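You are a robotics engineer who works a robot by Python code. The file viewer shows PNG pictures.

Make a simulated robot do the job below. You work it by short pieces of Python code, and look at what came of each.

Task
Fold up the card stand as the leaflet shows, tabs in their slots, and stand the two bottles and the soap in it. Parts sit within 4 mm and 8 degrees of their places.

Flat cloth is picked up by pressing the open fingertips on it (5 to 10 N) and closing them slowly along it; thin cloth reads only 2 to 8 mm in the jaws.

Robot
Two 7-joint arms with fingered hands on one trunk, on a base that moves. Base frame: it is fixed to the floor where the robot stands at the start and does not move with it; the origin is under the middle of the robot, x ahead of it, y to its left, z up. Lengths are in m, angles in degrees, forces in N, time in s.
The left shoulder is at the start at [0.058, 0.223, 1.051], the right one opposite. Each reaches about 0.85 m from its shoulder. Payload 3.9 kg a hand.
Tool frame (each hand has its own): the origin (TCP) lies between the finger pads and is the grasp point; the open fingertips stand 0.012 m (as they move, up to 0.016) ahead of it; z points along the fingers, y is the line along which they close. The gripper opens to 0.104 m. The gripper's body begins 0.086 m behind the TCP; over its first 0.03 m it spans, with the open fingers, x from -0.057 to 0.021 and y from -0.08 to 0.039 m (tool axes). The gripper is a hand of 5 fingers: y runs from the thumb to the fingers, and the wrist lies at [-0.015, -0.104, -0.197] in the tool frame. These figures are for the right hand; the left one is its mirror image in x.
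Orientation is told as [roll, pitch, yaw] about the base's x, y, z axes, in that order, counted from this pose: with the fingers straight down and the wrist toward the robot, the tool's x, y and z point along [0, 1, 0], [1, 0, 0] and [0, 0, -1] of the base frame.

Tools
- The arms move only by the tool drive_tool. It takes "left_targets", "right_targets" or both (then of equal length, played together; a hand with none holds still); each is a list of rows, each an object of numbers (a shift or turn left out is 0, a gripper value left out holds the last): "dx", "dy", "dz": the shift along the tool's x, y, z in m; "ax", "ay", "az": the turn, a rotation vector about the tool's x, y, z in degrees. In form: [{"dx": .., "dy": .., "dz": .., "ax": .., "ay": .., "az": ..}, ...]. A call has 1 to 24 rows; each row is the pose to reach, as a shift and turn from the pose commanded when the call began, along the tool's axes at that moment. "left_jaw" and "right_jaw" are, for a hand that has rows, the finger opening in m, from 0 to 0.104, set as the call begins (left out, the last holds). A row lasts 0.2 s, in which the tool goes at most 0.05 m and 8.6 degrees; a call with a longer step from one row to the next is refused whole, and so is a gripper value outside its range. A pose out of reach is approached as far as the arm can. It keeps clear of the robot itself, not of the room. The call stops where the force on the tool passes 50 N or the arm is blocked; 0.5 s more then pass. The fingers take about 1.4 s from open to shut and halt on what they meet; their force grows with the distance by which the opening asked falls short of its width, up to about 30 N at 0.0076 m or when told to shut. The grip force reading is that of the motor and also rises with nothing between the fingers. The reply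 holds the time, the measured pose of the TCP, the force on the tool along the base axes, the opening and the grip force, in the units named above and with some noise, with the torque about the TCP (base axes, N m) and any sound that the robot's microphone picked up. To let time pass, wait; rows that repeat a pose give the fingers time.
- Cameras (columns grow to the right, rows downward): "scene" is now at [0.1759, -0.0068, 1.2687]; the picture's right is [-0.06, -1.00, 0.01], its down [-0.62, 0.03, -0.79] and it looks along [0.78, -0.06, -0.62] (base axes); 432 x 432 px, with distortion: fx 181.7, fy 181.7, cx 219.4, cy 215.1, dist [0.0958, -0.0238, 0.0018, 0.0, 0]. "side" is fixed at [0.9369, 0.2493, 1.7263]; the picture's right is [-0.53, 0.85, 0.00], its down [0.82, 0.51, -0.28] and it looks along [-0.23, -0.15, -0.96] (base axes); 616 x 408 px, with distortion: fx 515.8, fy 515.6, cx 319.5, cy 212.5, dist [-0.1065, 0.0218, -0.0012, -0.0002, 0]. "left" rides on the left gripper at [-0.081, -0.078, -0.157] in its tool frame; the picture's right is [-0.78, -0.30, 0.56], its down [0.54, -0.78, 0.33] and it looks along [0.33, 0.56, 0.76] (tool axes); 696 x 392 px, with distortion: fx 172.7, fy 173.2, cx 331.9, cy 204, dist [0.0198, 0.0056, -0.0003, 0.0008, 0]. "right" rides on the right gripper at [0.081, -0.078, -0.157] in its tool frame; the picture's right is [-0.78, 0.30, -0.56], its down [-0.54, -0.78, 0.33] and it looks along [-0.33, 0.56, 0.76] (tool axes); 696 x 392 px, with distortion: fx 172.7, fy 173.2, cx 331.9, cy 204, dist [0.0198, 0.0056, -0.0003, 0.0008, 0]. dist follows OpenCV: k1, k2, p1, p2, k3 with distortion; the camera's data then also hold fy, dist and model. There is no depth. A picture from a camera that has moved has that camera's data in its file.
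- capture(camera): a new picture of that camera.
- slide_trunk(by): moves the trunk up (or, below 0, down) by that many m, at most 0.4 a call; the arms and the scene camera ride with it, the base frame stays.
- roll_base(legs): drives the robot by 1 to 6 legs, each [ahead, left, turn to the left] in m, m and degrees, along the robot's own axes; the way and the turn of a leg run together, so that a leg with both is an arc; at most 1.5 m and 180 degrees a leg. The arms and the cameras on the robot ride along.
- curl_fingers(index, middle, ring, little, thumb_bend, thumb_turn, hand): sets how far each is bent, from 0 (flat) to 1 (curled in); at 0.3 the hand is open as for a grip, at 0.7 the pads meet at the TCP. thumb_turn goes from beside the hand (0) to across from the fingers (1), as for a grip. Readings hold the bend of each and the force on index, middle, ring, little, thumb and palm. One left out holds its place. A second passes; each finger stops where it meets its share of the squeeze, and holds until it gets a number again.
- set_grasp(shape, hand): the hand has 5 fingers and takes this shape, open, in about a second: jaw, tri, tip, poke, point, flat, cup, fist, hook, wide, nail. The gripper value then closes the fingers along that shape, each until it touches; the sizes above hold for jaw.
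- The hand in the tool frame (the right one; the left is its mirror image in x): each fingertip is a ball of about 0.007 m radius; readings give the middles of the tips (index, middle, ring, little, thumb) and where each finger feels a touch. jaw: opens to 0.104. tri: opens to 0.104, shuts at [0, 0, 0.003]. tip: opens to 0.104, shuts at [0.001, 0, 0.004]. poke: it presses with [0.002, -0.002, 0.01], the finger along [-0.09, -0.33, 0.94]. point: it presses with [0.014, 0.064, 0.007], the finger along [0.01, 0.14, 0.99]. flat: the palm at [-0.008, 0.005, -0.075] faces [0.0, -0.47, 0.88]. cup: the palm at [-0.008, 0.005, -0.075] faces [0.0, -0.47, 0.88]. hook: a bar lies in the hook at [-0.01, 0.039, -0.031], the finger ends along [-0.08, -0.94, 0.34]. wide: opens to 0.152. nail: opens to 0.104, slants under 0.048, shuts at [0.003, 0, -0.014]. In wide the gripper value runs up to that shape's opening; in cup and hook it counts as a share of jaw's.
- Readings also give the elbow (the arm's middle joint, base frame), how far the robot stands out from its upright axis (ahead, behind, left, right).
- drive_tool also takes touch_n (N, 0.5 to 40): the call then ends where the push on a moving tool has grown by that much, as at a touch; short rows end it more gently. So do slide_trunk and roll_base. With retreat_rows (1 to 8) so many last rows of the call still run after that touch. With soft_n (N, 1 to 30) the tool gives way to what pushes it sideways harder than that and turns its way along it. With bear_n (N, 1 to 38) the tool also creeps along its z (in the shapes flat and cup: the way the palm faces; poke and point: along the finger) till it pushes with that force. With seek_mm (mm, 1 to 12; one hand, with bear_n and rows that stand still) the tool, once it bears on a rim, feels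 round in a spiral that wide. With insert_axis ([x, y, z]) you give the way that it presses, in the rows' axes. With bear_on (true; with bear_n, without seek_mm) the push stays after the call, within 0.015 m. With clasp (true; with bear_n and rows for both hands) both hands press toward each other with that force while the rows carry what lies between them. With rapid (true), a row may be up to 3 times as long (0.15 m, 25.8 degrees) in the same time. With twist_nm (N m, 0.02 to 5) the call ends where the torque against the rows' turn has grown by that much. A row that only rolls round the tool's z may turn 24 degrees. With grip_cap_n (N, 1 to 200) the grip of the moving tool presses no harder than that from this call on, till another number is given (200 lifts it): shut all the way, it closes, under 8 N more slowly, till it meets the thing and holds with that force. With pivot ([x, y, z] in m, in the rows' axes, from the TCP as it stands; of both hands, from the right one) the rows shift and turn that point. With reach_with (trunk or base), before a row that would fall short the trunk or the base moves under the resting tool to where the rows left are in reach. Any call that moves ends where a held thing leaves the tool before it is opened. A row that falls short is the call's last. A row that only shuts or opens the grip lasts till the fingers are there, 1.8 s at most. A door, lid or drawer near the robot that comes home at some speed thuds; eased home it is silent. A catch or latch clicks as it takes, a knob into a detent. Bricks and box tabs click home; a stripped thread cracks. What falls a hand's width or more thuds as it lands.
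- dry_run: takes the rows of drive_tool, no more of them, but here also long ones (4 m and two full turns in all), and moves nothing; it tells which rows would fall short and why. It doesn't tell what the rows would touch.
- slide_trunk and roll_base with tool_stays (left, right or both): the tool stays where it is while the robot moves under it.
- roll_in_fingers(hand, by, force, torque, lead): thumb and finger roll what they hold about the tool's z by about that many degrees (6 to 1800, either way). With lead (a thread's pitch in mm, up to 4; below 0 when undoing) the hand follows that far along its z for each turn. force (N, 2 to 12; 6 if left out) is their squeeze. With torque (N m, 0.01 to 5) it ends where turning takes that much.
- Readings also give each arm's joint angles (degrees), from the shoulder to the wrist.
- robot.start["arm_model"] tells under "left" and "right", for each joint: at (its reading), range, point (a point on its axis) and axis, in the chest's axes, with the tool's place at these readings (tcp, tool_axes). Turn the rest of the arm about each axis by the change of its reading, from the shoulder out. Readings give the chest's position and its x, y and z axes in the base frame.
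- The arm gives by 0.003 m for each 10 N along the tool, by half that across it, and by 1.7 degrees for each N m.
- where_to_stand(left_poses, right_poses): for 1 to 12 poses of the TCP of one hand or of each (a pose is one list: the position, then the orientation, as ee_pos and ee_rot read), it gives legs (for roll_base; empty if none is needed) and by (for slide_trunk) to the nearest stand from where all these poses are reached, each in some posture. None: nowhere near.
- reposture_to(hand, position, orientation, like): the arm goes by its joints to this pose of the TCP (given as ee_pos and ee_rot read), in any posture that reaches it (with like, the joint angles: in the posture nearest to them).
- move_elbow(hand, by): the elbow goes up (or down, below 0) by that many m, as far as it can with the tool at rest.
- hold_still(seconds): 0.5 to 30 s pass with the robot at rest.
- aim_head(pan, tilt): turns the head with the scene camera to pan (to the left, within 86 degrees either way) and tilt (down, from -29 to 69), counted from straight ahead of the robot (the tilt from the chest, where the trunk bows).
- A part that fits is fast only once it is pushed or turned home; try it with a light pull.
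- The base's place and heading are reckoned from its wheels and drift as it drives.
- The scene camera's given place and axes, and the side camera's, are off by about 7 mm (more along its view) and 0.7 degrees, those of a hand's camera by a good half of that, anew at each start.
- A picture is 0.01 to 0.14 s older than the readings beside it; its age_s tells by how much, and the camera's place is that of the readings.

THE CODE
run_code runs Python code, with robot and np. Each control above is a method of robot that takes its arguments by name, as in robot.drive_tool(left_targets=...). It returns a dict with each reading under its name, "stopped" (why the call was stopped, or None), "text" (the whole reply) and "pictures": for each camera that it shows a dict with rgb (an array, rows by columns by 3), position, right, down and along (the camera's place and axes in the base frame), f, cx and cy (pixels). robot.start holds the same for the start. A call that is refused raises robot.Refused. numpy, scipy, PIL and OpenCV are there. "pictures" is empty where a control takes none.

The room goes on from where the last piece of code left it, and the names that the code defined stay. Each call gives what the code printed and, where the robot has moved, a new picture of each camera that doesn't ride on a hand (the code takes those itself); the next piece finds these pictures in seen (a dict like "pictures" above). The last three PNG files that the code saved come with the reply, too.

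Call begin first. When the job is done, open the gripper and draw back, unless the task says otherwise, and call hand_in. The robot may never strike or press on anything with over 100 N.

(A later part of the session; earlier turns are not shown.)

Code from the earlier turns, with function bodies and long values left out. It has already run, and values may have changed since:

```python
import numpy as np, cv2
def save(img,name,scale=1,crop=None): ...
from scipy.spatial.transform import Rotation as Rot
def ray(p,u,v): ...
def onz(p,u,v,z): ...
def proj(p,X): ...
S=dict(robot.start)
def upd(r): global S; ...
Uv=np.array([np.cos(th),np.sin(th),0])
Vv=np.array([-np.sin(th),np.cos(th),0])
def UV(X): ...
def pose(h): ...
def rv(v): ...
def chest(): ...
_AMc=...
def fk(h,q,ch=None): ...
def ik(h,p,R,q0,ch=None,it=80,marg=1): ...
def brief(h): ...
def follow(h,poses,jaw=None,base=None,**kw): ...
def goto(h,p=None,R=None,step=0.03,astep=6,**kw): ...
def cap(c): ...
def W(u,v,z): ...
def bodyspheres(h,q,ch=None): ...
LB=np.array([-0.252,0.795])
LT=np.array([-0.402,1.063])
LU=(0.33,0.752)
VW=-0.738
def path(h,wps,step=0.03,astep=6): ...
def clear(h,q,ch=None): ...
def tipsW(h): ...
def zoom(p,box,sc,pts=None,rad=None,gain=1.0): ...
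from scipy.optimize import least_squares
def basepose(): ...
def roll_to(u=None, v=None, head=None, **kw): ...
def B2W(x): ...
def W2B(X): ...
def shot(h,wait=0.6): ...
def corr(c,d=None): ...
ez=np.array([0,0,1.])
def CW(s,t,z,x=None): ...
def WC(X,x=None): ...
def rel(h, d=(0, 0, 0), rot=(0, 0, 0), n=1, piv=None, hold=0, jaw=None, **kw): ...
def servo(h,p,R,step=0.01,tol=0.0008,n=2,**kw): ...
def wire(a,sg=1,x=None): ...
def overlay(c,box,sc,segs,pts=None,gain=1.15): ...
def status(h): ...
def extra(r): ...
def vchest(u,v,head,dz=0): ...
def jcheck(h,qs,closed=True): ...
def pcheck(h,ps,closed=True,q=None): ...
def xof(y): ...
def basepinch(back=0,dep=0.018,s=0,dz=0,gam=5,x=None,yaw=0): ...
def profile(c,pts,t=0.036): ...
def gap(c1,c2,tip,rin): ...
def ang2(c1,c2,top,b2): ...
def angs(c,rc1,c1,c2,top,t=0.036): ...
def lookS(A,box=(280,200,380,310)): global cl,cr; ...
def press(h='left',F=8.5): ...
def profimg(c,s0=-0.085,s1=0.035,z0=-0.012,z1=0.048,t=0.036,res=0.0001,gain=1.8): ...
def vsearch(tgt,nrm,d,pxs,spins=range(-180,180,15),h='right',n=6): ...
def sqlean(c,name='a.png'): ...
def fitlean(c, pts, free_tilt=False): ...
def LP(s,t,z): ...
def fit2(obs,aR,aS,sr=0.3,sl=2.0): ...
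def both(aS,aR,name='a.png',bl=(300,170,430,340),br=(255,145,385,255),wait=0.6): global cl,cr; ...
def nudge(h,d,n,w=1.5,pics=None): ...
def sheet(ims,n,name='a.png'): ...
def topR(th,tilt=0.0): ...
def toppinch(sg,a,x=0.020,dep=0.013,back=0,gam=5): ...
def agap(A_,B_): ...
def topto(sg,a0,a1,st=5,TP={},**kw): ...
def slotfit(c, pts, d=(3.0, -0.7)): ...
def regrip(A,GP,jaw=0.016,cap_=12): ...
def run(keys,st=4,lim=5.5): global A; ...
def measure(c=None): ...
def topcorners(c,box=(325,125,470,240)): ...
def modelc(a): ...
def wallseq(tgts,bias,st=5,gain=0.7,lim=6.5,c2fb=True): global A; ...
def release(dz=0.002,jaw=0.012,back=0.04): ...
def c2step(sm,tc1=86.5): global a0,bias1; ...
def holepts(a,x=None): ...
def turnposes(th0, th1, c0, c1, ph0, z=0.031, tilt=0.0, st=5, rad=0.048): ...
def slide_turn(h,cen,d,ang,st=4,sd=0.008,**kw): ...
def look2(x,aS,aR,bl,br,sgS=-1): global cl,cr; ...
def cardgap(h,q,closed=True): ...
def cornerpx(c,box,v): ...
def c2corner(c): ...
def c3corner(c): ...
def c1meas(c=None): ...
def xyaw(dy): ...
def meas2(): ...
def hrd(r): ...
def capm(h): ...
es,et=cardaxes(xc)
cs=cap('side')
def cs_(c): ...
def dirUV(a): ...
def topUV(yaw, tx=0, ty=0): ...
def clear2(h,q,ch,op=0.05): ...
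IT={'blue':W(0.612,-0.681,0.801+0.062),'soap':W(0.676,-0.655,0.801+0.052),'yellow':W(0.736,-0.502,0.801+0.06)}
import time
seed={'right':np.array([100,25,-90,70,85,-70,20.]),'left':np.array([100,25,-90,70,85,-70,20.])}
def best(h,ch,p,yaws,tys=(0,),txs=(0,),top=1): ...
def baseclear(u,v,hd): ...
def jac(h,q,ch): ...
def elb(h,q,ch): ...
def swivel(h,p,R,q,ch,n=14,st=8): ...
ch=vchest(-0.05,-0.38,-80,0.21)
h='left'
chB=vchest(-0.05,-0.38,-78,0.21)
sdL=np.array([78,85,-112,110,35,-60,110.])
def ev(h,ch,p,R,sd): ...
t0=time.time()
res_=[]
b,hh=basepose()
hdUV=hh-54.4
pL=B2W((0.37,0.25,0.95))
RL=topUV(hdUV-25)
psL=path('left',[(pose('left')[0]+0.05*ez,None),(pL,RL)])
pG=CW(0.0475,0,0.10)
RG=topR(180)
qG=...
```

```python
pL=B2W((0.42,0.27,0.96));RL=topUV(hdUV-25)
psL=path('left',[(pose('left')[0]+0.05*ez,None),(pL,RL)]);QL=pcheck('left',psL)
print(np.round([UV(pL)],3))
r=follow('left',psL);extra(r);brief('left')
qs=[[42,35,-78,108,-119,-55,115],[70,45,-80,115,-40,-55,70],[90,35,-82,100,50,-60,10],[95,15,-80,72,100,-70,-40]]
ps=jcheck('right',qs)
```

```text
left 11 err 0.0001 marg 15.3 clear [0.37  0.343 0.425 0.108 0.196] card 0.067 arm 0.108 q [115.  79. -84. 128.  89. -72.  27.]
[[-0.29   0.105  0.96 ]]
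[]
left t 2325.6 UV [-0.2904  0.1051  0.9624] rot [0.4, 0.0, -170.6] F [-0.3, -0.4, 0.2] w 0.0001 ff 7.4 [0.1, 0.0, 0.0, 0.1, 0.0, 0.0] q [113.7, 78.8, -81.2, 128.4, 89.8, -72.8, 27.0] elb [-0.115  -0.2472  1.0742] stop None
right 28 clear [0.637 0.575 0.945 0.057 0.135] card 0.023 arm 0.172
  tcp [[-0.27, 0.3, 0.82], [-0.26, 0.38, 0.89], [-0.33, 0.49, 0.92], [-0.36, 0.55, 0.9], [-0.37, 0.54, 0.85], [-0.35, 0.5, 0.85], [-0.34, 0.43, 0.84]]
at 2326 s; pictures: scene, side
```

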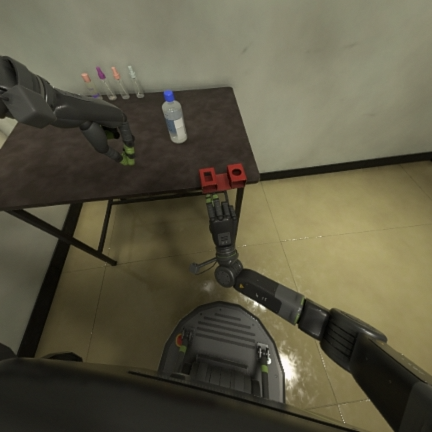

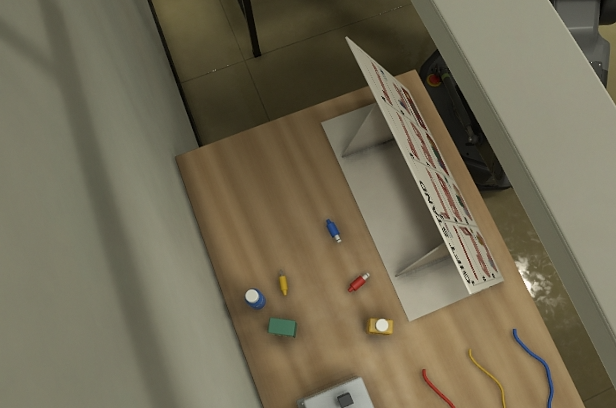

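```python
ps2=[(p_+0.05*ez*min(1,(i+1)/6)+0.02*et*min(1,(i+1)/3),R_) for i,(p_,R_) in enumerate(ps)]
Q=pcheck('right',ps2);print(Q[::4].round())
r=follow('right',ps2);extra(r);brief('right')
ps3=path('right',[(pG+0.02*ez,RG)]);pcheck('right',ps3)
```

```text
right 28 err 0.0001 marg 21.5 clear [0.632 0.571 0.945 0.071 0.136] card 0.057 arm 0.162 q [ 89.  14. -61.  77.  89. -85. -34.]
[[  33.   17.  -75.   91. -119.  -64.  123.]
 [  37.   37.  -66.  118. -110.  -44.  106.]
 [  43.   37.  -51.  122.  -54.  -39.   61.]
 [  62.   41.  -58.  119.  -10.  -57.   35.]
 [  76.   38.  -63.  111.   24.  -68.   17.]
 [  83.   34.  -64.  105.   50.  -74.    3.]
 [  88.   22.  -65.   88.   74.  -80.  -19.]]
[]
right t 2332.3 UV [-0.318   0.3705  0.9064] rot [-3.5, 5.7, -52.7] F [-0.1, -0.6, 0.7] w 0.0125 ff 0.1 [0.1, 0.0, 0.1, 0.0, 0.1, 0.0] q [88.9, 13.4, -60.0, 77.9, 87.4, -85.9, -33.4] elb [-0.0616  0.6092  0.9971] stop None
right 4 err 0.0002 marg 14.5 clear [0.684 0.641 0.94  0.111 0.142] card 0.068 arm 0.091 q [ 92.  -9. -60.  43.  94. -88. -62.]
at 2332 s; pictures: scene, side
```

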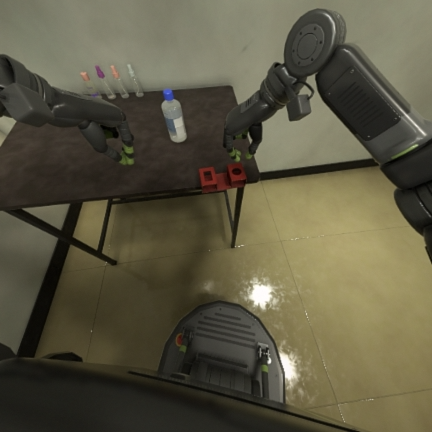

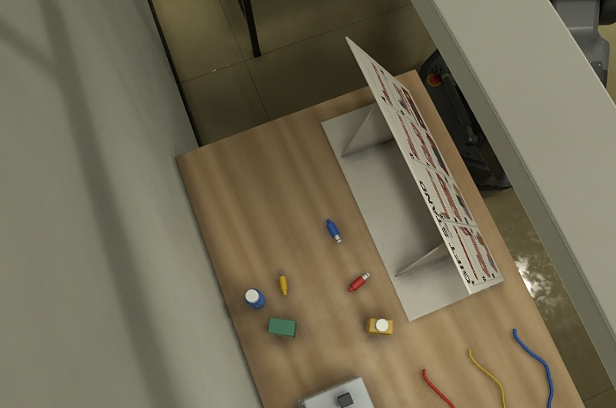

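```python
r=follow('right',ps3,jaw=0.066);servo('right',CW(0.049,0,0.062),RG);brief('right');print(WC(tipsW('right'))[[0,1,4]].round(4))
cr=shot('right');save(overlay(cr,np.array([280,170,420,350]),6,wire((90,89,91),-1)+wire((92,87,92),1),gain=1.5),'a.png')
```

```text
servo right [0.002  0.2372]
right t 2338.2 UV [-0.3667  0.2736  0.8217] rot [-0.1, -0.2, -34.4] F [-0.1, 0.0, -1.1] w 0.0652 ff 0.1 [0.0, 0.0, 0.1, 0.0, 0.1, 0.0] q [92.7, -6.4, -80.1, 41.4, 111.7, -76.0, -67.8] elb [-0.103   0.499   1.0153] stop None
[[ 0.0894  0.0066  0.0572]
 [ 0.0896 -0.0107  0.0585]
 [ 0.009  -0.0023  0.0585]]
at 2339 s; pictures: scene, side, a.png
```

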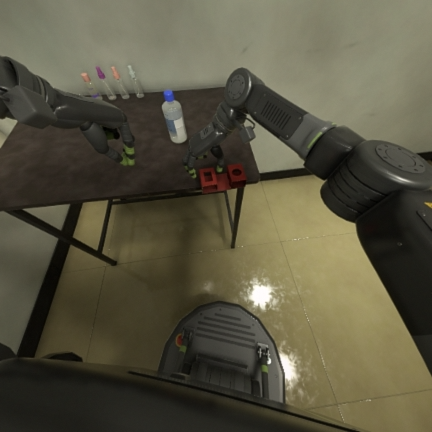

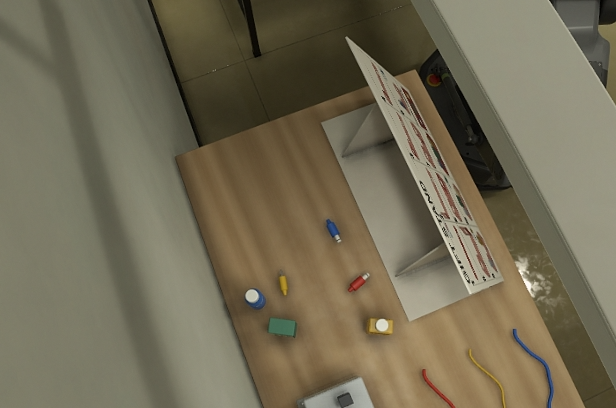

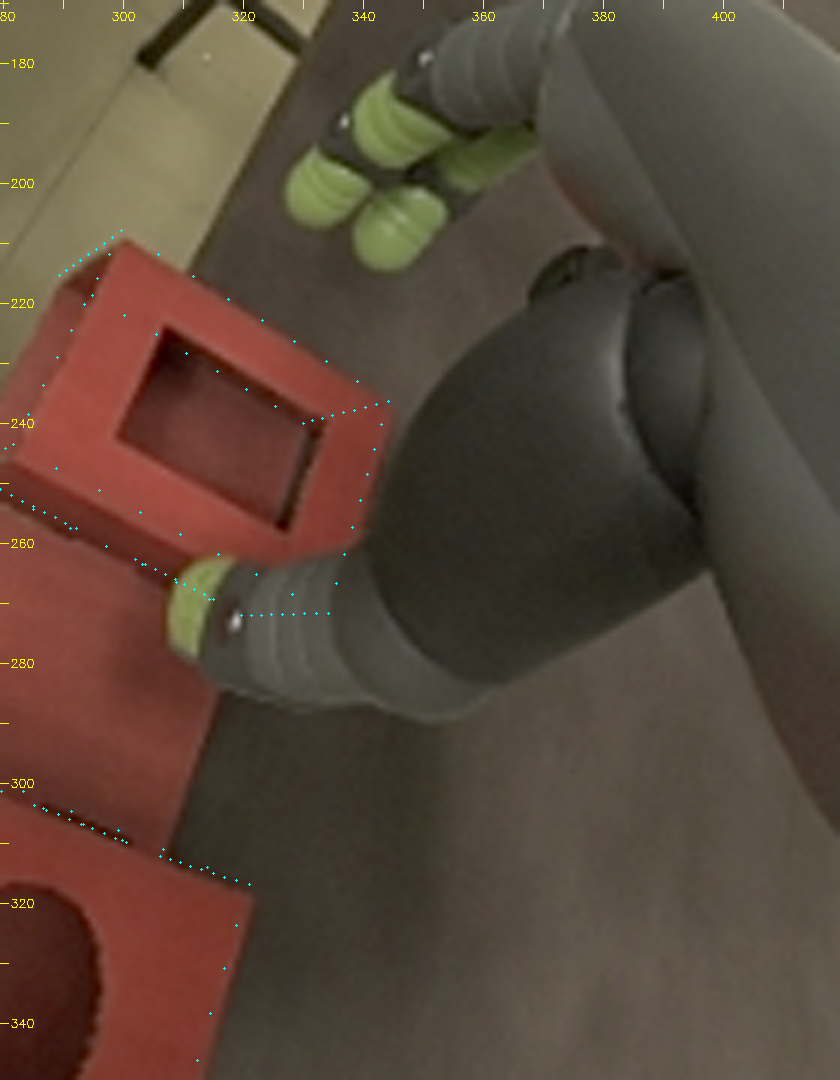

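```python
r=goto('right',CW(0.0485,0.0005,0.0335),RG,step=0.006,touch_n=2.5);print(r['stopped'])
servo('right',CW(0.0485,0.0005,0.0335),RG,step=0.003);print(WC(tipsW('right'))[[0,1,4]].round(4))
r=rel('right',(0,0,0),n=1,hold=2,jaw=0.0,grip_cap_n=2.5);extra(r)
r=upd(robot.hold_still(seconds=1.5));status('right');print(WC(tipsW('right'))[[0,1,4]].round(4))
c1_=shot('right',0.5)
r=rel('right',0.008*ez,n=4);extra(r);c2_=shot('right',1.0);status('right')
save(np.hstack([zoom(c_,(255,180,375,380),5,gain=1.5) for c_ in(c1_,c2_)]),'a.png')
```

```text
None
servo right [0.0027 0.4477]
[[ 0.0871  0.0066  0.0279]
 [ 0.0873 -0.0107  0.0292]
 [ 0.0067 -0.0021  0.0301]]
[]
right t 2346.1 UV [-0.3665  0.2757  0.7927] rot [0.0, 0.4, -34.4] F [-0.7, -0.4, -0.6] w 0.0471 ff 2.0 [1.2, 1.4, 0.0, 0.0, 2.7, 0.0] q [90.2, -6.9, -80.5, 40.3, 109.7, -74.7, -69.4] elb [-0.1001  0.4965  1.0005] stop None
 tips [[0.0094, 0.0293, 0.0044], [-0.0085, 0.029, 0.004], [-0.0003, -0.0329, 0.0029]] meanF [-0.  -0.  -0.1] holder [-0.3  0.2  0.1] []
[[ 0.0767  0.0078  0.0281]
 [ 0.0764 -0.0101  0.0285]
 [ 0.0145 -0.002   0.03  ]]
[]
right t 2348.7 UV [-0.3671  0.2764  0.8019] rot [0.0, 0.4, -34.4] F [0.2, 0.3, -1.1] w 0.0471 ff 2.5 [1.2, 1.4, 0.1, 0.0, 2.7, 0.0] q [90.7, -6.9, -80.1, 40.4, 109.8, -75.2, -69.0] elb [-0.0999  0.5017  1.0026] stop None
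 tips [[0.0094, 0.0293, 0.0044], [-0.0085, 0.029, 0.004], [-0.0003, -0.0329, 0.0029]] meanF [ 0.1  0.1 -0. ] holder [-0.  0.  0.] []
at 2349 s; pictures: scene, side, a.png
```

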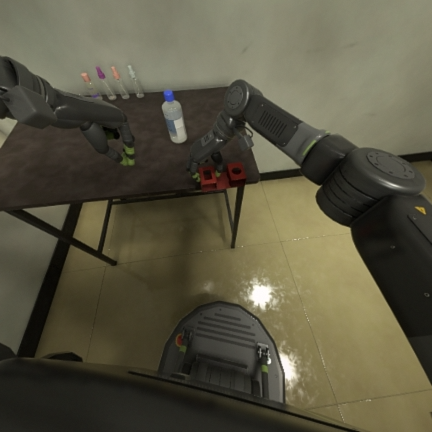

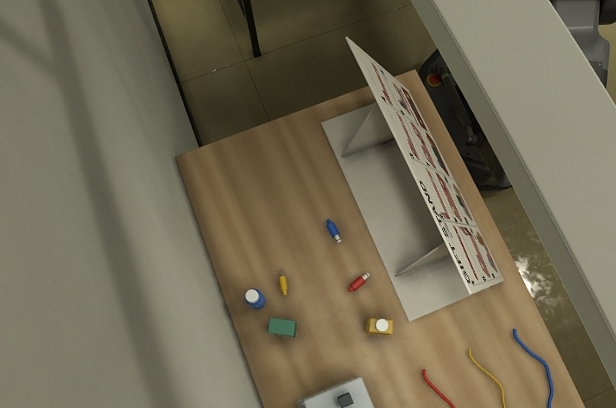

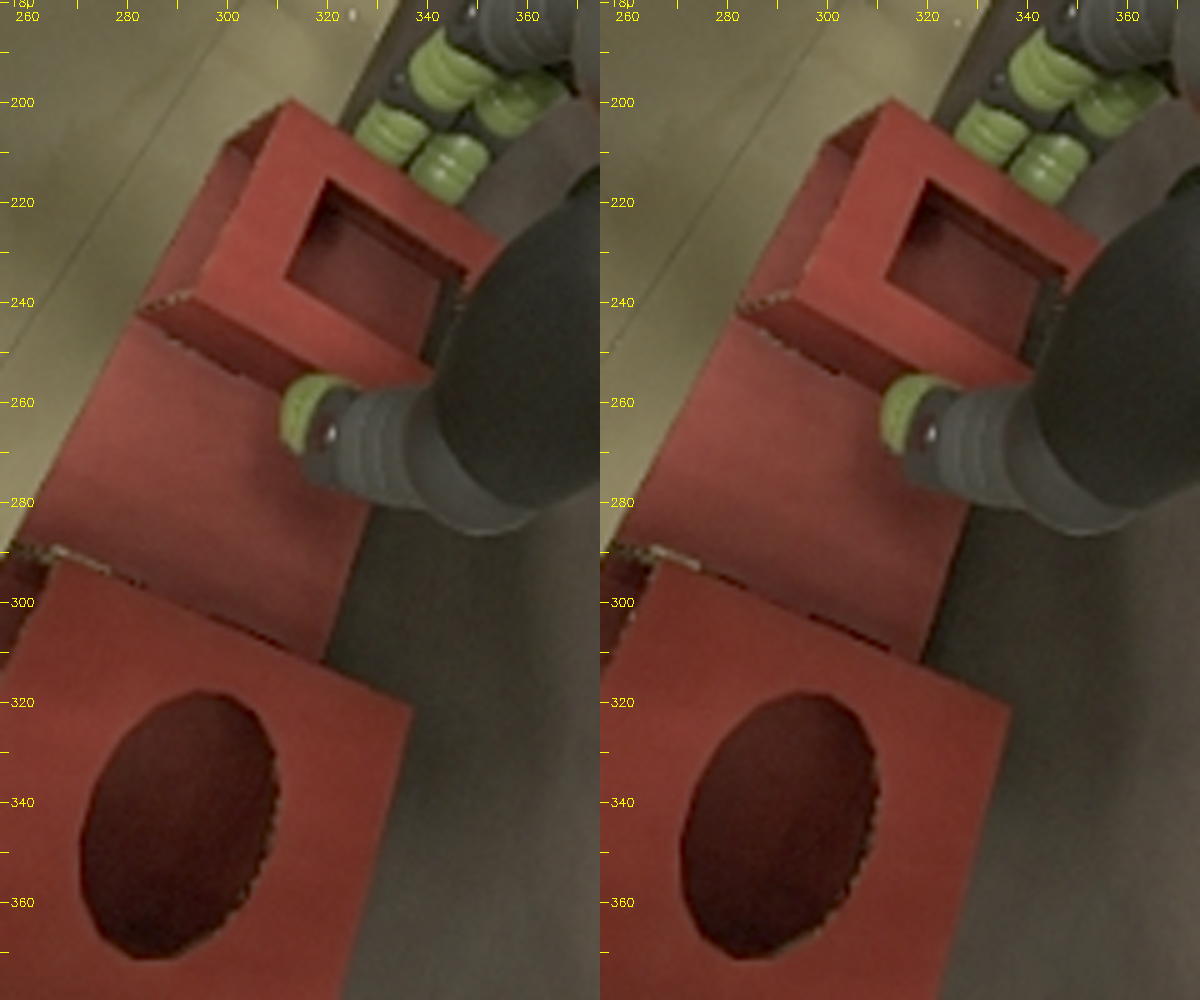

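```python
GSR=pose('right');print(WC(GSR[0]))
r=rel('right',0.13*ez,n=8);extra(r)
pc=B2W((0.42,-0.16,0.95));ps=path('right',[(pc,None)],step=0.02);pcheck('right',ps);r=follow('right',ps);extra(r);brief('right')
upd(robot.aim_head(pan=86,tilt=-5));c=cap('scene');c['hand']='scene';cA=c
save(zoom(c,(0,0,432,432),2),'a.png')
for uv in((408,0),(478,0),(560,320),(616,215),(600,405)):
    print(uv,[UV(onz(cs,uv[0],uv[1],z_)).round(2).tolist() for z_ in(1.3,1.45,1.6)])
```

```text
[ 0.0466 -0.0023  0.0419]
[]
right 17 err 0.0 marg 20.5 clear [0.685 0.642 0.953 0.162 0.148] card 0.119 arm 0.097 q [ 99.  52. -72. 103. 125. -87. -55.]
[]
right t 2355.4 UV [-0.1469  0.5103  0.953 ] rot [0.3, 0.3, -34.4] F [-0.1, -0.1, -0.2] w 0.0471 ff 3.1 [1.2, 1.4, 0.1, 0.0, 2.8, 0.0] q [102.3, 51.4, -76.0, 101.9, 126.4, -85.7, -56.4] elb [0.0939 0.7499 1.0704] stop None
(408, 0) [[0.46, -0.4, 1.3], [0.56, -0.48, 1.45], [0.66, -0.55, 1.6]]
(478, 0) [[0.49, -0.34, 1.3], [0.58, -0.44, 1.45], [0.67, -0.53, 1.6]]
(560, 320) [[0.8, -0.42, 1.3], [0.78, -0.49, 1.45], [0.76, -0.56, 1.6]]
(616, 215) [[0.74, -0.33, 1.3], [0.74, -0.43, 1.45], [0.75, -0.53, 1.6]]
(600, 405) [[0.87, -0.42, 1.3], [0.83, -0.49, 1.45], [0.78, -0.56, 1.6]]
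at 2357 s; pictures: scene, side, a.png
```

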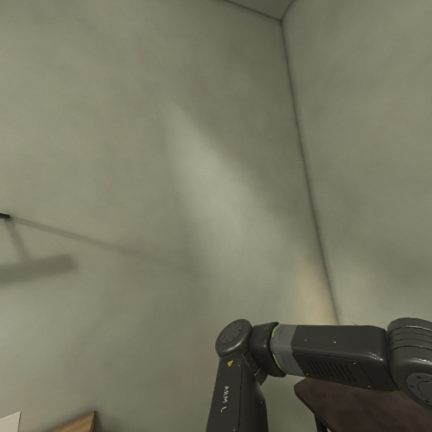

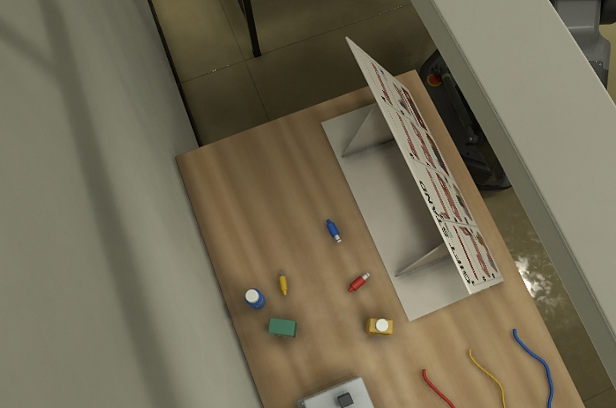

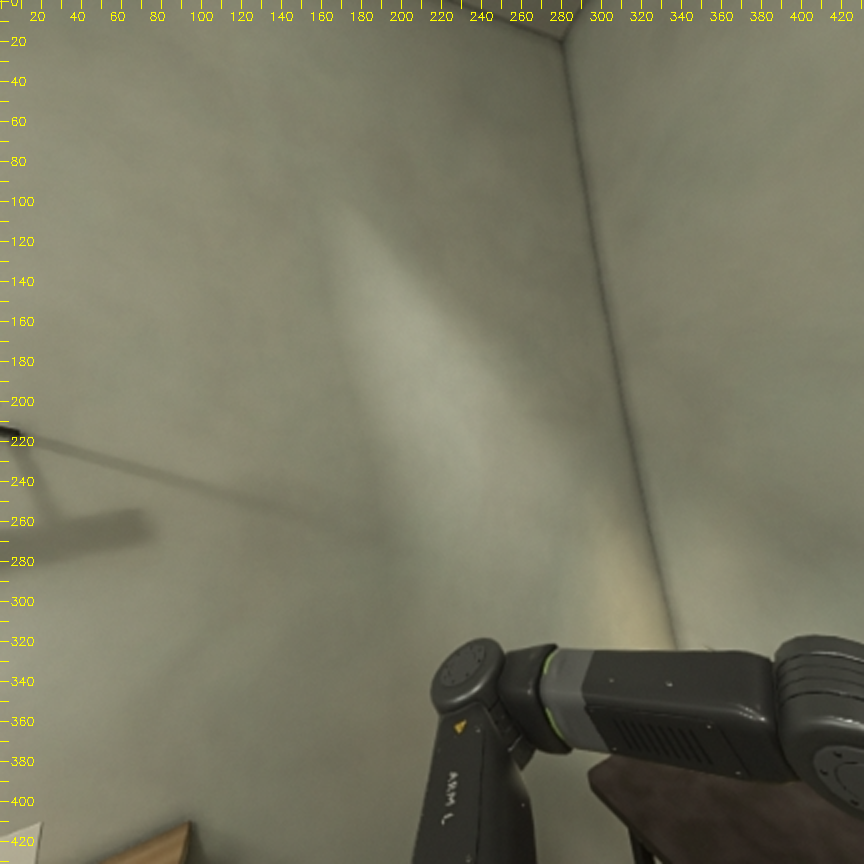

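```python
def onV(c,u,v,V):
    o,d=ray(c,u,v);return o+d*(V-o@Vv)/(d@Vv)
print(UV(onV(corr(cA),8,216,-0.738)),UV(cA['position']),cA['along'])
print(UV(onz(corr(cA),93,411,0.801)))
r=roll_to(head=205,touch_n=25);brief('right');brief('left')
upd(robot.aim_head(pan=86,tilt=-5));c=cap('scene');c['hand']='scene';cB=c
save(zoom(c,(0,0,432,432),2),'a.png')
```

```text
[ 0.4486 -0.738   1.5114] [0.0761 0.1576 1.3435] [ 0.4949 -0.8657  0.0754]
[ 0.2666 -0.7333  0.801 ]
roll [ 0.   0.  44.7] None [0.1975 0.2169 0.    ] -154.5 t 2366.2
right t 2366.2 UV [-0.2527  0.1792  0.9529] rot [0.3, 0.4, 10.8] F [1.1, 0.2, -0.7] w 0.0471 ff 2.4 [1.2, 1.4, 0.1, 0.0, 2.5, 0.1] q [102.3, 51.4, -76.0, 102.0, 126.4, -85.7, -56.3] elb [-0.2515  0.5193  1.0665] stop None
left t 2366.2 UV [-0.0672 -0.2065  0.9631] rot [0.2, 0.0, -125.4] F [1.2, 1.0, -0.1] w 0.0001 ff 7.9 [0.0, 0.1, 0.0, 0.0, 0.0, 0.1] q [114.0, 79.0, -82.3, 128.3, 89.5, -72.3, 26.9] elb [ 0.3041 -0.3322  1.0746] stop None
at 2367 s; pictures: scene, side, a.png
```

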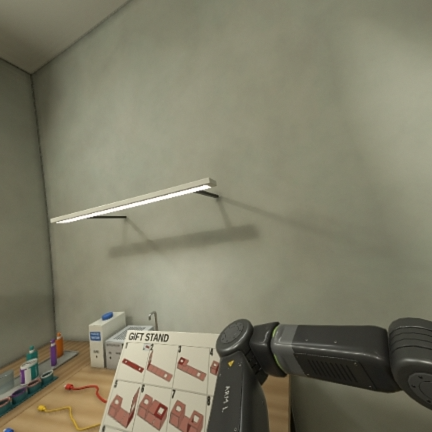

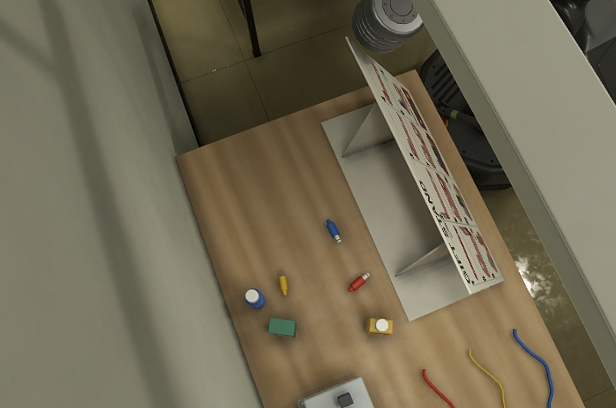

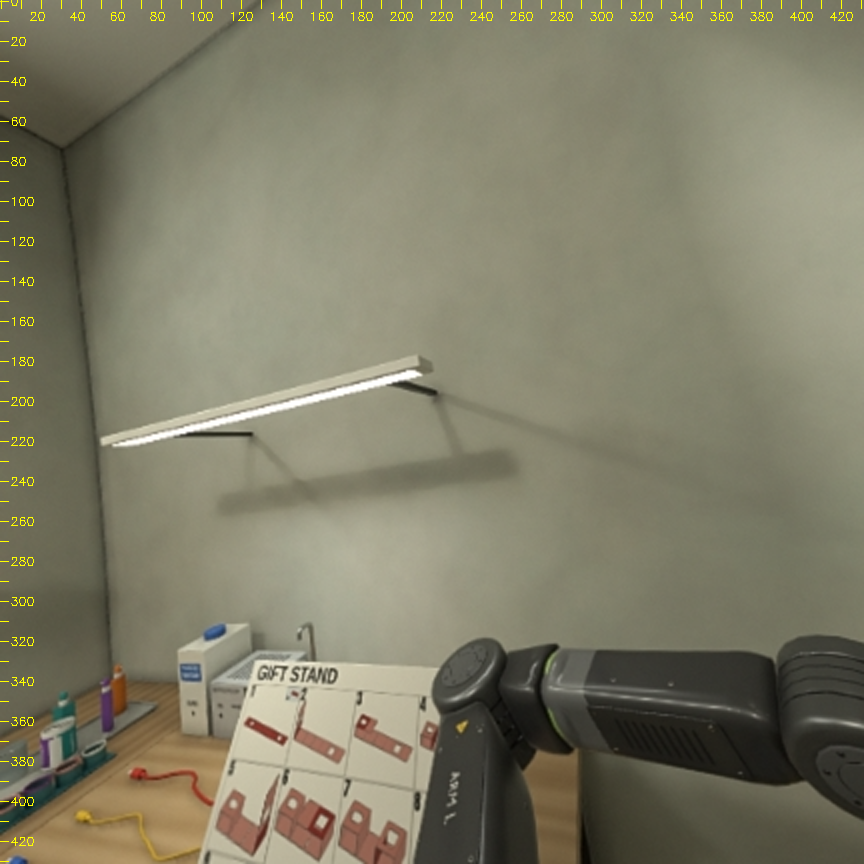

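```python
cs2=cap('side');save(np.hstack([zoom(c_,(320,0,440,110),5) for c_ in(cs,cs2)]),'a.png')
print(np.abs(cs2['rgb'][60:320,320:410].astype(float)-cs['rgb'][60:320,320:410]).mean())
r=roll_to(0.17,0.29,touch_n=25)
r=upd(robot.slide_trunk(by=0.2));print(r['stopped']);brief('right');brief('left')
print([l for l in S['text'].split('\n') if l.startswith(('trunk','chest','stands'))])
```

```text
1.9567806267806267
roll [-0.007 -0.078  0.   ] None [0.1717 0.2892 0.    ] -154.4 t 2369.6
None
right t 2372.7 UV [-0.2815  0.2514  1.1502] rot [0.5, 0.4, 10.9] F [0.7, -0.4, -0.1] w 0.0471 ff 2.8 [1.2, 1.3, 0.1, 0.1, 2.6, 0.0] q [71.5, 37.5, -44.8, 90.6, 108.2, -104.7, -53.8] elb [-0.252   0.5428  1.1889] stop None
left t 2372.7 UV [-0.0936 -0.1359  1.16  ] rot [0.1, 0.2, -125.2] F [0.3, 0.2, 1.3] w 0.0001 ff 8.0 [0.0, 0.0, 0.0, 0.0, 0.0, 0.0] q [73.2, 69.5, -50.5, 120.0, 82.0, -79.5, 22.9] elb [ 0.2718 -0.2424  1.2363] stop None
['trunk travel left (down, up): [-0.377, 0.015]', 'stands out: [0.533, 0.312, 0.601, 0.491]', 'chest position: [-0.1299, 0.3324, 1.2625]', 'chest axes: [[-0.1743, -0.9847, -0.0026], [0.9847, -0.1743, -0.0006], [0.0002, -0.0027, 1.0]]']
at 2373 s; pictures: scene, side, a.png
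```

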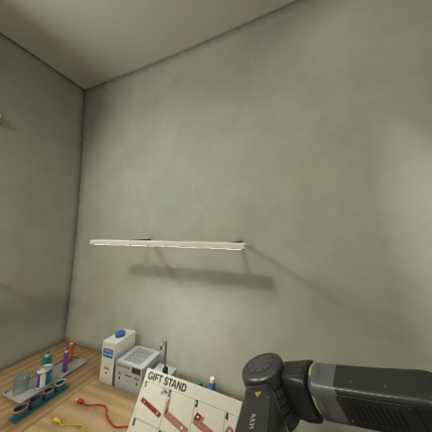

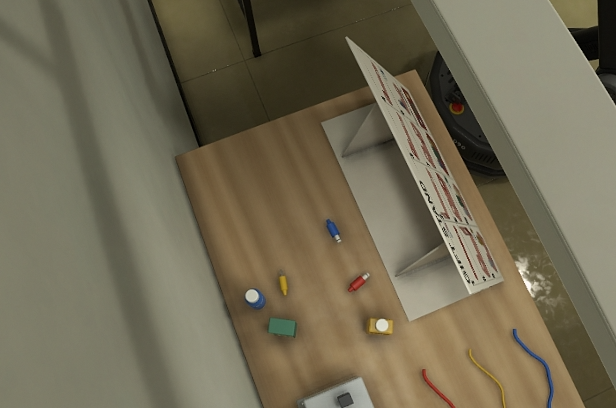

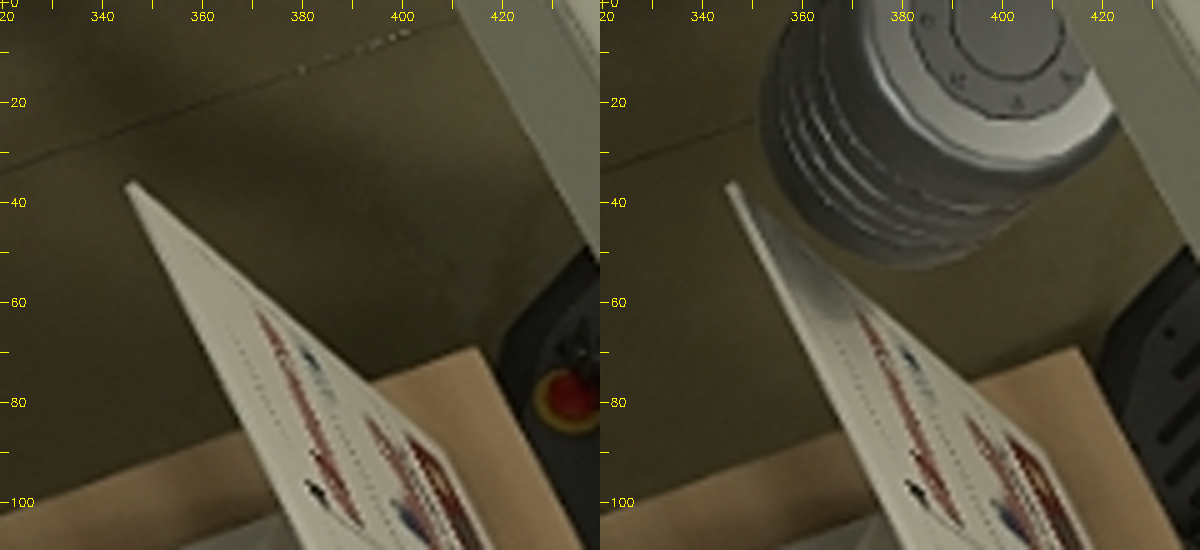

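```python
Uv0,Vv0=Uv.copy(),Vv.copy();O0=np.zeros(3)
def UV0(X):X=np.array(X);return np.array([X@Uv0,X@Vv0,X[2]])
def UVs(C):C=np.atleast_2d(C)-O0;return np.c_[C@Uv,C@Vv,C[:,2]]
def UV(X):return UVs(X)[0]
def W(u,v,z):return O0+u*Uv+v*Vv+np.array([0,0,z])
def dbox(c,lo,hi):
    a=np.maximum(np.array(lo)-c,c-np.array(hi));return np.where((a<0).all(1),a.max(1),np.linalg.norm(np.maximum(a,0),axis=1))
def d_leaf(C):
    c=UVs(C);du=np.maximum(0,np.maximum(LU[0]-c[:,0],c[:,0]-LU[1]));q=c[:,1:];a=np.array(LB);b_=np.array(LT);t=np.clip((q-a)@(b_-a)/((b_-a)@(b_-a)),0,1)
    d1=np.hypot(du,np.linalg.norm(q-a-t[:,None]*(b_-a),axis=1))
    d2=dbox(c,(LU[0],-0.443,0.79),(LU[1],-0.25,0.81));d3=dbox(c,(0.36,-0.385,0.79),(0.72,-0.3,0.95));d4=dbox(c,(0.34,-0.74,1.47),(1.4,-0.43,1.56))
    return np.minimum(np.minimum(d1,d2),np.minimum(d3,d4))
def d_table(C):
    c=UVs(C);return np.minimum(dbox(c,(0.287,-0.738,0.72),(2.2,-0.213,0.801)),dbox(c,(0.80,-0.738,0.8),(1.3,-0.5,0.96)))
def d_wall(C):return UVs(C)[:,1]-VW
def d_dark(C):
    c=UVs(C);return np.minimum(dbox(c,(-0.95,-0.52,0.68),(-0.351,0.463,0.758)),np.minimum(dbox(c,(-0.66,0.13,0.7),(-0.56,0.23,0.93)),dbox(c,(-0.95,-0.35,0.7),(-0.7,0.1,0.92))))
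def hUV():return basepose()[1]-np.degrees(np.arctan2(Uv[1],Uv[0]))
def vchest(u,v,head,dz=0):
    b,h=basepose();cp,cR=chest();Q=rv([0,0,head-hUV()]);return W(u,v,0)+Q@(cp-b)+[0,0,dz],Q@cR
def roll_to(u=None,v=None,head=None,**kw):
    b,h=basepose()
    if head is not None:leg=[0,0,float((head-hUV()+180)%360-180)]
    else:d=rv([0,0,-h])@(W(u,v,0)-b);leg=[float(d[0]),float(d[1]),0]
    r=upd(robot.roll_base(legs=[leg],**kw));b,h=basepose()
    print('roll',np.round(leg,3),r['stopped'],UV(b).round(3),round(hUV(),1),'t',S['clock'],hrd(r));return r
def baseclear(u,v,hd):
    c=np.array([u,v]);legs=[(0.31,-0.235),(0.31,-0.71),(-0.385,-0.48),(-0.385,0.42)]
    return np.array([np.linalg.norm(c-np.array(l_))-0.312-0.02 for l_ in legs]+[v+0.738-0.312])
def drivecheck(stances,qL=None,qR=None):
    b=UV(basepose()[0]);cur=np.array([b[0],b[1],hUV()]);qs={'left':S['left_joint angles'] if qL is None else qL,'right':S['right_joint angles'] if qR is None else qR}
    for st in stances:
        st=np.array(st,float);st[2]=cur[2]+(st[2]-cur[2]+180)%360-180;m={'left':[],'right':[]};bc=[]
        for w in np.linspace(0,1,15):
            x_=cur+(st-cur)*w;ch=vchest(*x_);bc.append(baseclear(*x_))
            for h in m:m[h].append(clear(h,qs[h],ch)[:4])
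        print(st.round(2),'base',np.min(bc,0).round(3),'L',np.min(m['left'],0).round(3),'R',np.min(m['right'],0).round(3));cur=st
print(W2B(chest()[0]),hUV())
drivecheck([(0.17,0.29,-90),(0.0,0.1,-90),(0.0,0.1,-60),(-0.03,0.0,-60),(-0.04,-0.28,-60),(-0.04,-0.28,-45)])
```

```text
[-0.0249  0.0009  1.2625] -154.4
[  0.17   0.29 -90.  ] base [0.21  0.677 0.617 0.238 0.715] L [0.174 0.348 0.427 0.438] R [0.359 0.406 0.487 0.291]
[  0.    0.1 -90. ] base [0.124 0.535 0.364 0.169 0.526] L [0.104 0.348 0.334 0.7  ] R [0.359 0.406 0.297 0.332]
[  0.    0.1 -60. ] base [0.124 0.535 0.364 0.169 0.526] L [0.099 0.348 0.334 0.683] R [0.218 0.373 0.233 0.332]
[ -0.03   0.   -60.  ] base [0.081 0.455 0.265 0.169 0.426] L [0.138 0.348 0.432 0.661] R [0.218 0.373 0.133 0.38 ]
[ -0.04  -0.28 -60.  ] base [0.016 0.222 0.067 0.218 0.146] L [0.061 0.348 0.152 0.654] R [ 0.235  0.386 -0.147  0.379]
[ -0.04  -0.28 -45.  ] base [0.021 0.222 0.067 0.448 0.146] L [0.061 0.348 0.152 0.631] R [ 0.208  0.352 -0.147  0.413]
at 2373 s; pictures: none, as the robot has not moved
```

```python
r=roll_to(head=-90,touch_n=25);r=roll_to(0.0,0.1,touch_n=25);r=roll_to(head=-65,touch_n=25)
upd(robot.aim_head(pan=0,tilt=45));c=cap('scene');c['hand']='scene';cC=c;brief('right');brief('left')
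LM={'farcorner':(0.287,-0.735,0.801),'nearcorner':(0.287,-0.213,0.801),'leafTL':(0.33,-0.402,1.063),'leafBL':(0.33,-0.252,0.801),'plate':(0.33,-0.443,0.803),'leg':(0.31,-0.235,0),'leg2':(0.31,-0.71,0),'blue':(0.612,-0.681,0.878)}
save(zoom(corr(c),(0,0,432,432),2.5,pts=np.array([W(*v) for v in LM.values()])),'a.png')
cr=shot('right');save(zoom(cr,(255,180,375,380),4,gain=1.5),'b.png')
```

```text
roll [ 0.   0.  64.4] None [0.166 0.289 0.   ] -88.4 t 2382.0 []
roll [ 0.184 -0.172  0.   ] None [0.007 0.104 0.   ] -88.6 t 2387.8 []
roll [ 0.   0.  23.6] None [0.007 0.101 0.   ] -64.8 t 2391.6 []
right t 2393.6 UV [ 0.0404 -0.3485  1.1514] rot [0.3, 0.3, 100.3] F [0.3, -0.1, -0.1] w 0.0471 ff 2.2 [1.2, 1.5, 0.0, 0.0, 2.6, 0.0] q [71.7, 37.5, -44.9, 90.6, 108.3, -104.7, -53.8] elb [-0.2503 -0.3172  1.1897] stop None
left t 2393.6 UV [ 0.4281 -0.1647  1.1625] rot [0.1, 0.2, -35.7] F [0.4, 0.5, 0.7] w 0.0001 ff 8.0 [0.1, 0.0, 0.1, 0.0, 0.0, 0.1] q [73.3, 69.5, -50.5, 120.0, 82.1, -79.6, 23.0] elb [0.5403 0.1995 1.2399] stop None
at 2394 s; pictures: scene, side, a.png, b.png
```

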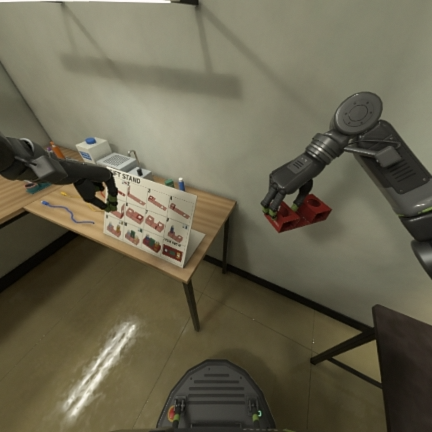

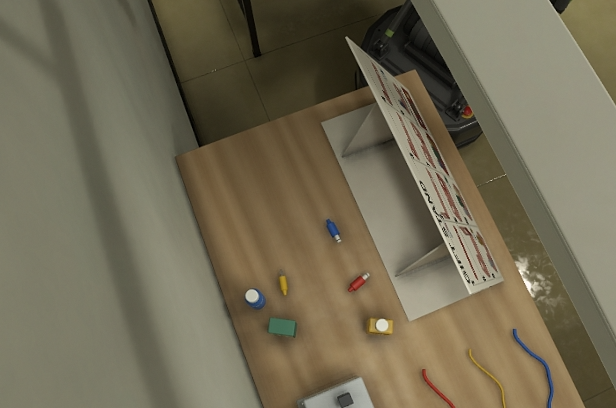

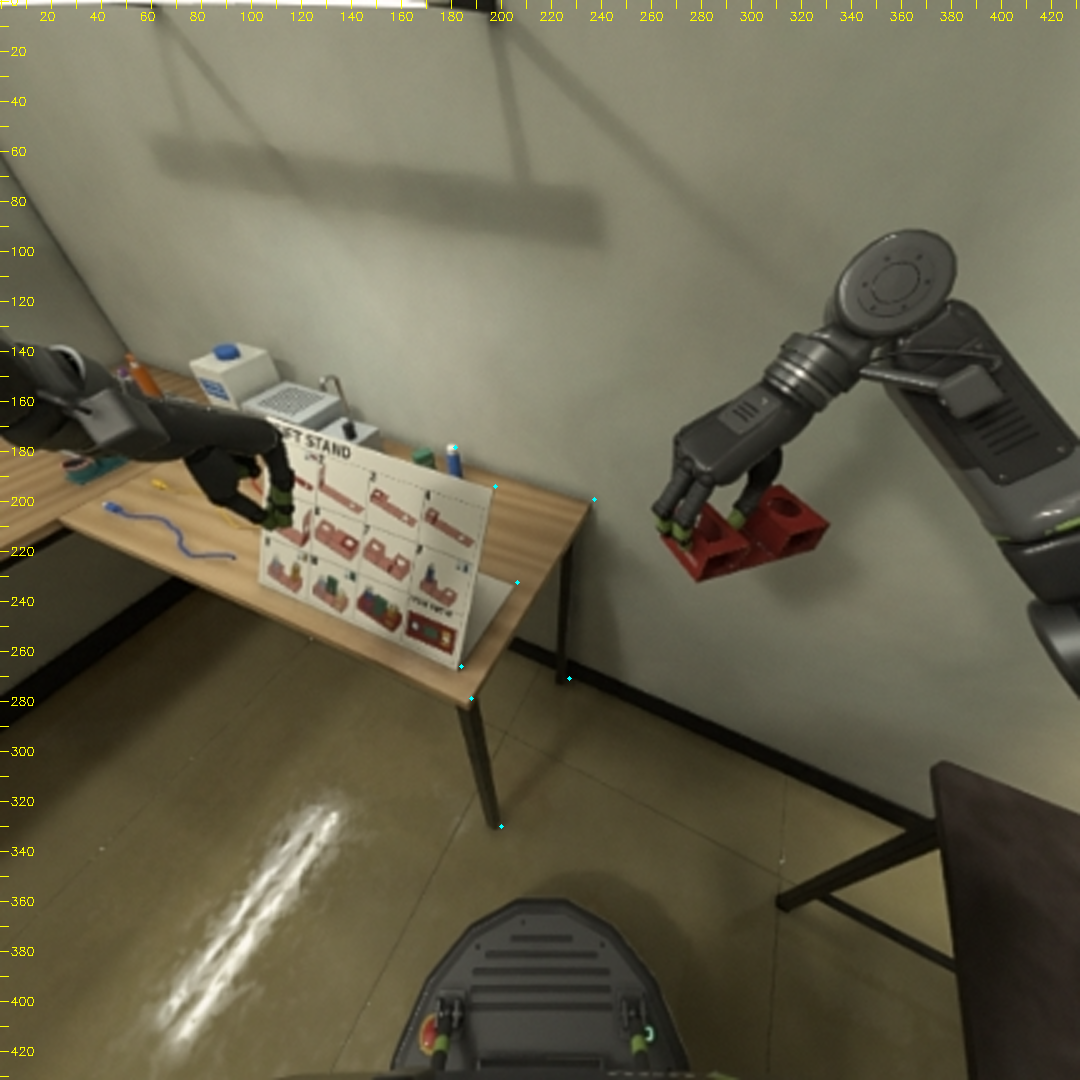

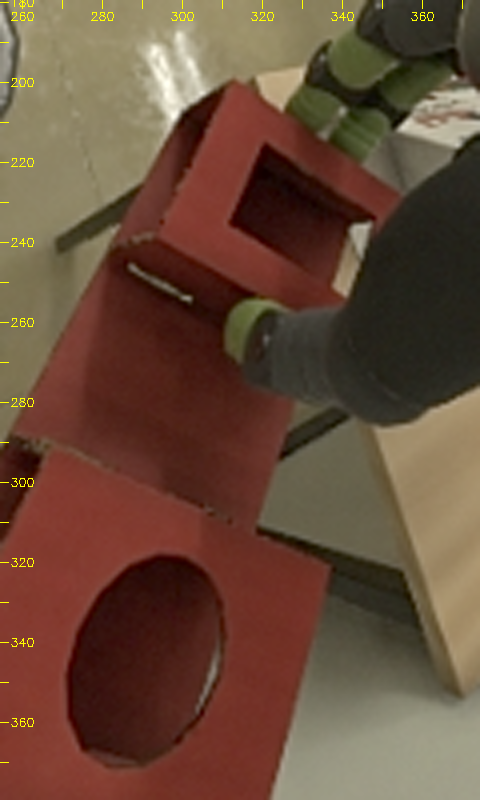

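```python
def reloc(obs):
    global O0,Uv,Vv
    def fr(y):Q=rv([0,0,y[2]]);return O0+np.array([y[0],y[1],0]),Q@Uv,Q@Vv
    def res(y):
        o,a,b_=fr(y);return np.concatenate([proj(corr(c_),o+P[0]*a+P[1]*b_+P[2]*ez)[0]-uv for c_,P,uv in obs])
    o=least_squares(res,[0,0,0.],x_scale=[.01,.01,1]);print(o.x.round(4),o.fun.round(1));O0,Uv,Vv=fr(o.x)
px={'farcorner':(236,202),'nearcorner':(186.5,282.5),'leafTL':(195.5,195.2),'leafBL':(182.5,267),'plate':(204.5,234),'blue':(180.3,178.5)}
reloc([(cC,LM[k],v) for k,v in px.items()])
print('base',UV(basepose()[0]),hUV())
for nm,uv,z_ in(('leg',(198,331),0),('leg2',(224,273),0),('darkleg',(313,362),0),('darkcorner',(373,305),0.758),('darkedge',(388,430),0.758),('basefront',(217,359),0.25),('baseleft',(157,425),0.25),('baseright',(275,425),0.25)):
    X=onz(corr(cC),uv[0],uv[1],z_);print(nm,UV(X).round(3),W2B(X).round(3))
```

```text
[-0.0079  0.0085 -0.0259] [ 0.3 -1.8 -0.5 -1.1  0.   0.4 -0.3  1.3  0.6 -0.1  0.1  1.1]
base [0.0043 0.0901 0.    ] -64.87412446398301
leg [ 0.319 -0.235  0.   ] [0.428 0.147 0.   ]
leg2 [ 0.327 -0.69   0.   ] [ 0.844 -0.039  0.   ]
darkleg [-0.394 -0.407  0.   ] [ 0.28  -0.572  0.   ]
darkcorner [-0.345 -0.45   0.758] [ 0.34  -0.546  0.758]
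darkedge [-0.344 -0.132  0.758] [ 0.054 -0.409  0.758]
basefront [ 0.122 -0.13   0.25 ] [0.25  0.013 0.25 ]
baseleft [0.262 0.166 0.25 ] [0.041 0.266 0.25 ]
baseright [-0.191 -0.047  0.25 ] [ 0.041 -0.235  0.25 ]
at 2394 s; pictures: none, as the robot has not moved
```

```python
def baseclear(u,v,hd):
    c=np.array([u,v]);legs=[(0.319,-0.235),(0.327,-0.69),(-0.394,-0.407),(-0.39,0.42)]
    return np.array([np.linalg.norm(c-np.array(l_))-0.312-0.02 for l_ in legs]+[v+0.738-0.312])
qR0=np.array(S['right_joint angles']);res_=[]
for yw,(u_,v_) in((75,(0.385,-0.535)),(85,(0.375,-0.535))):
 for v in(-0.22,-0.27,-0.32):
  for hd in(-45,-30,-15):
    chA=vchest(-0.03,v,hd,0);q,e=ik('right',W(u_,v_,0.801+0.033),topUV(yw),qR0,chA,marg=3,it=50)
    print(yw,v,hd,round(e,4),q.round(),clear2('right',q,chA).round(3),UV(elb('right',q,chA)).round(2),clear('left',S['left_joint angles'],chA)[:4].round(3))
```

```text
75 -0.22 -45 0.0256 [  65.  -15.  -60.   10.   87.  -77. -105.] [0.053 0.024 0.045 0.112] [ 0.09 -0.52  1.14] [0.089 0.348 0.339 0.637]
75 -0.22 -30 0.0 [ 55.  12. -56.  45.  87. -77. -87.] [0.056 0.021 0.034 0.16 ] [ 0.08 -0.6   1.09] [0.173 0.348 0.474 0.606]
75 -0.22 -15 0.0 [ 44.  35. -50.  68.  89. -73. -76.] [0.056 0.021 0.016 0.212] [ 0.07 -0.66  1.07] [0.273 0.364 0.611 0.573]
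75 -0.27 -45 0.0012 [  65.  -20.  -61.    7.   88.  -76. -104.] [0.056 0.021 0.037 0.102] [ 0.11 -0.54  1.14] [0.09  0.348 0.289 0.637]
75 -0.27 -30 0.0001 [ 53.  12. -58.  53.  84. -74. -79.] [0.056 0.021 0.031 0.154] [ 0.07 -0.64  1.07] [0.133 0.348 0.424 0.606]
75 -0.27 -15 0.0 [ 43.  33. -52.  74.  86. -70. -68.] [ 0.056  0.021 -0.024  0.204] [ 0.08 -0.7   1.06] [0.242 0.353 0.561 0.573]
75 -0.32 -45 0.0 [ 58. -14. -64.  31.  84. -74. -88.] [0.056 0.021 0.034 0.1  ] [ 0.08 -0.61  1.1 ] [0.094 0.348 0.239 0.637]
75 -0.32 -30 0.0001 [ 51.  10. -60.  59.  82. -72. -72.] [ 0.056  0.021 -0.007  0.145] [ 0.07 -0.68  1.07] [0.101 0.348 0.374 0.606]
75 -0.32 -15 0.0 [ 43.  29. -55.  78.  82. -67. -61.] [ 0.056  0.021 -0.06   0.194] [ 0.09 -0.73  1.06] [0.205 0.349 0.511 0.573]
85 -0.22 -45 0.055 [  65.  -15.  -62.   11.   87.  -82. -113.] [0.052 0.024 0.046 0.112] [ 0.09 -0.52  1.14] [0.089 0.348 0.339 0.637]
85 -0.22 -30 0.0001 [ 57.  10. -57.  40.  88. -83. -97.] [0.057 0.021 0.033 0.157] [ 0.09 -0.59  1.09] [0.173 0.348 0.474 0.606]
85 -0.22 -15 0.0 [ 46.  34. -51.  65.  90. -79. -85.] [0.057 0.021 0.019 0.21 ] [ 0.08 -0.65  1.08] [0.273 0.364 0.611 0.573]
85 -0.27 -45 0.0068 [  65.  -20.  -63.    7.   88.  -81. -111.] [0.056 0.023 0.038 0.102] [ 0.11 -0.54  1.14] [0.09  0.348 0.289 0.637]
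85 -0.27 -30 0.0 [ 54.  10. -59.  50.  86. -80. -88.] [0.057 0.021 0.033 0.152] [ 0.08 -0.64  1.08] [0.133 0.348 0.424 0.606]
85 -0.27 -15 0.0002 [ 44.  31. -53.  71.  88. -76. -78.] [ 0.057  0.021 -0.02   0.202] [ 0.08 -0.69  1.07] [0.242 0.353 0.561 0.573]
85 -0.32 -45 0.0001 [  60.  -18.  -65.   22.   86.  -79. -100.] [0.057 0.021 0.033 0.098] [ 0.09 -0.59  1.12] [0.094 0.348 0.239 0.637]
85 -0.32 -30 0.0001 [ 52.   8. -61.  56.  84. -77. -81.] [ 0.057  0.021 -0.002  0.143] [ 0.08 -0.68  1.07] [0.101 0.348 0.374 0.606]
85 -0.32 -15 0.0001 [ 44.  28. -55.  75.  85. -73. -71.] [ 0.057  0.021 -0.056  0.192] [ 0.09 -0.73  1.06] [0.205 0.349 0.511 0.573]
at 2394 s; pictures: none, as the robot has not moved
```

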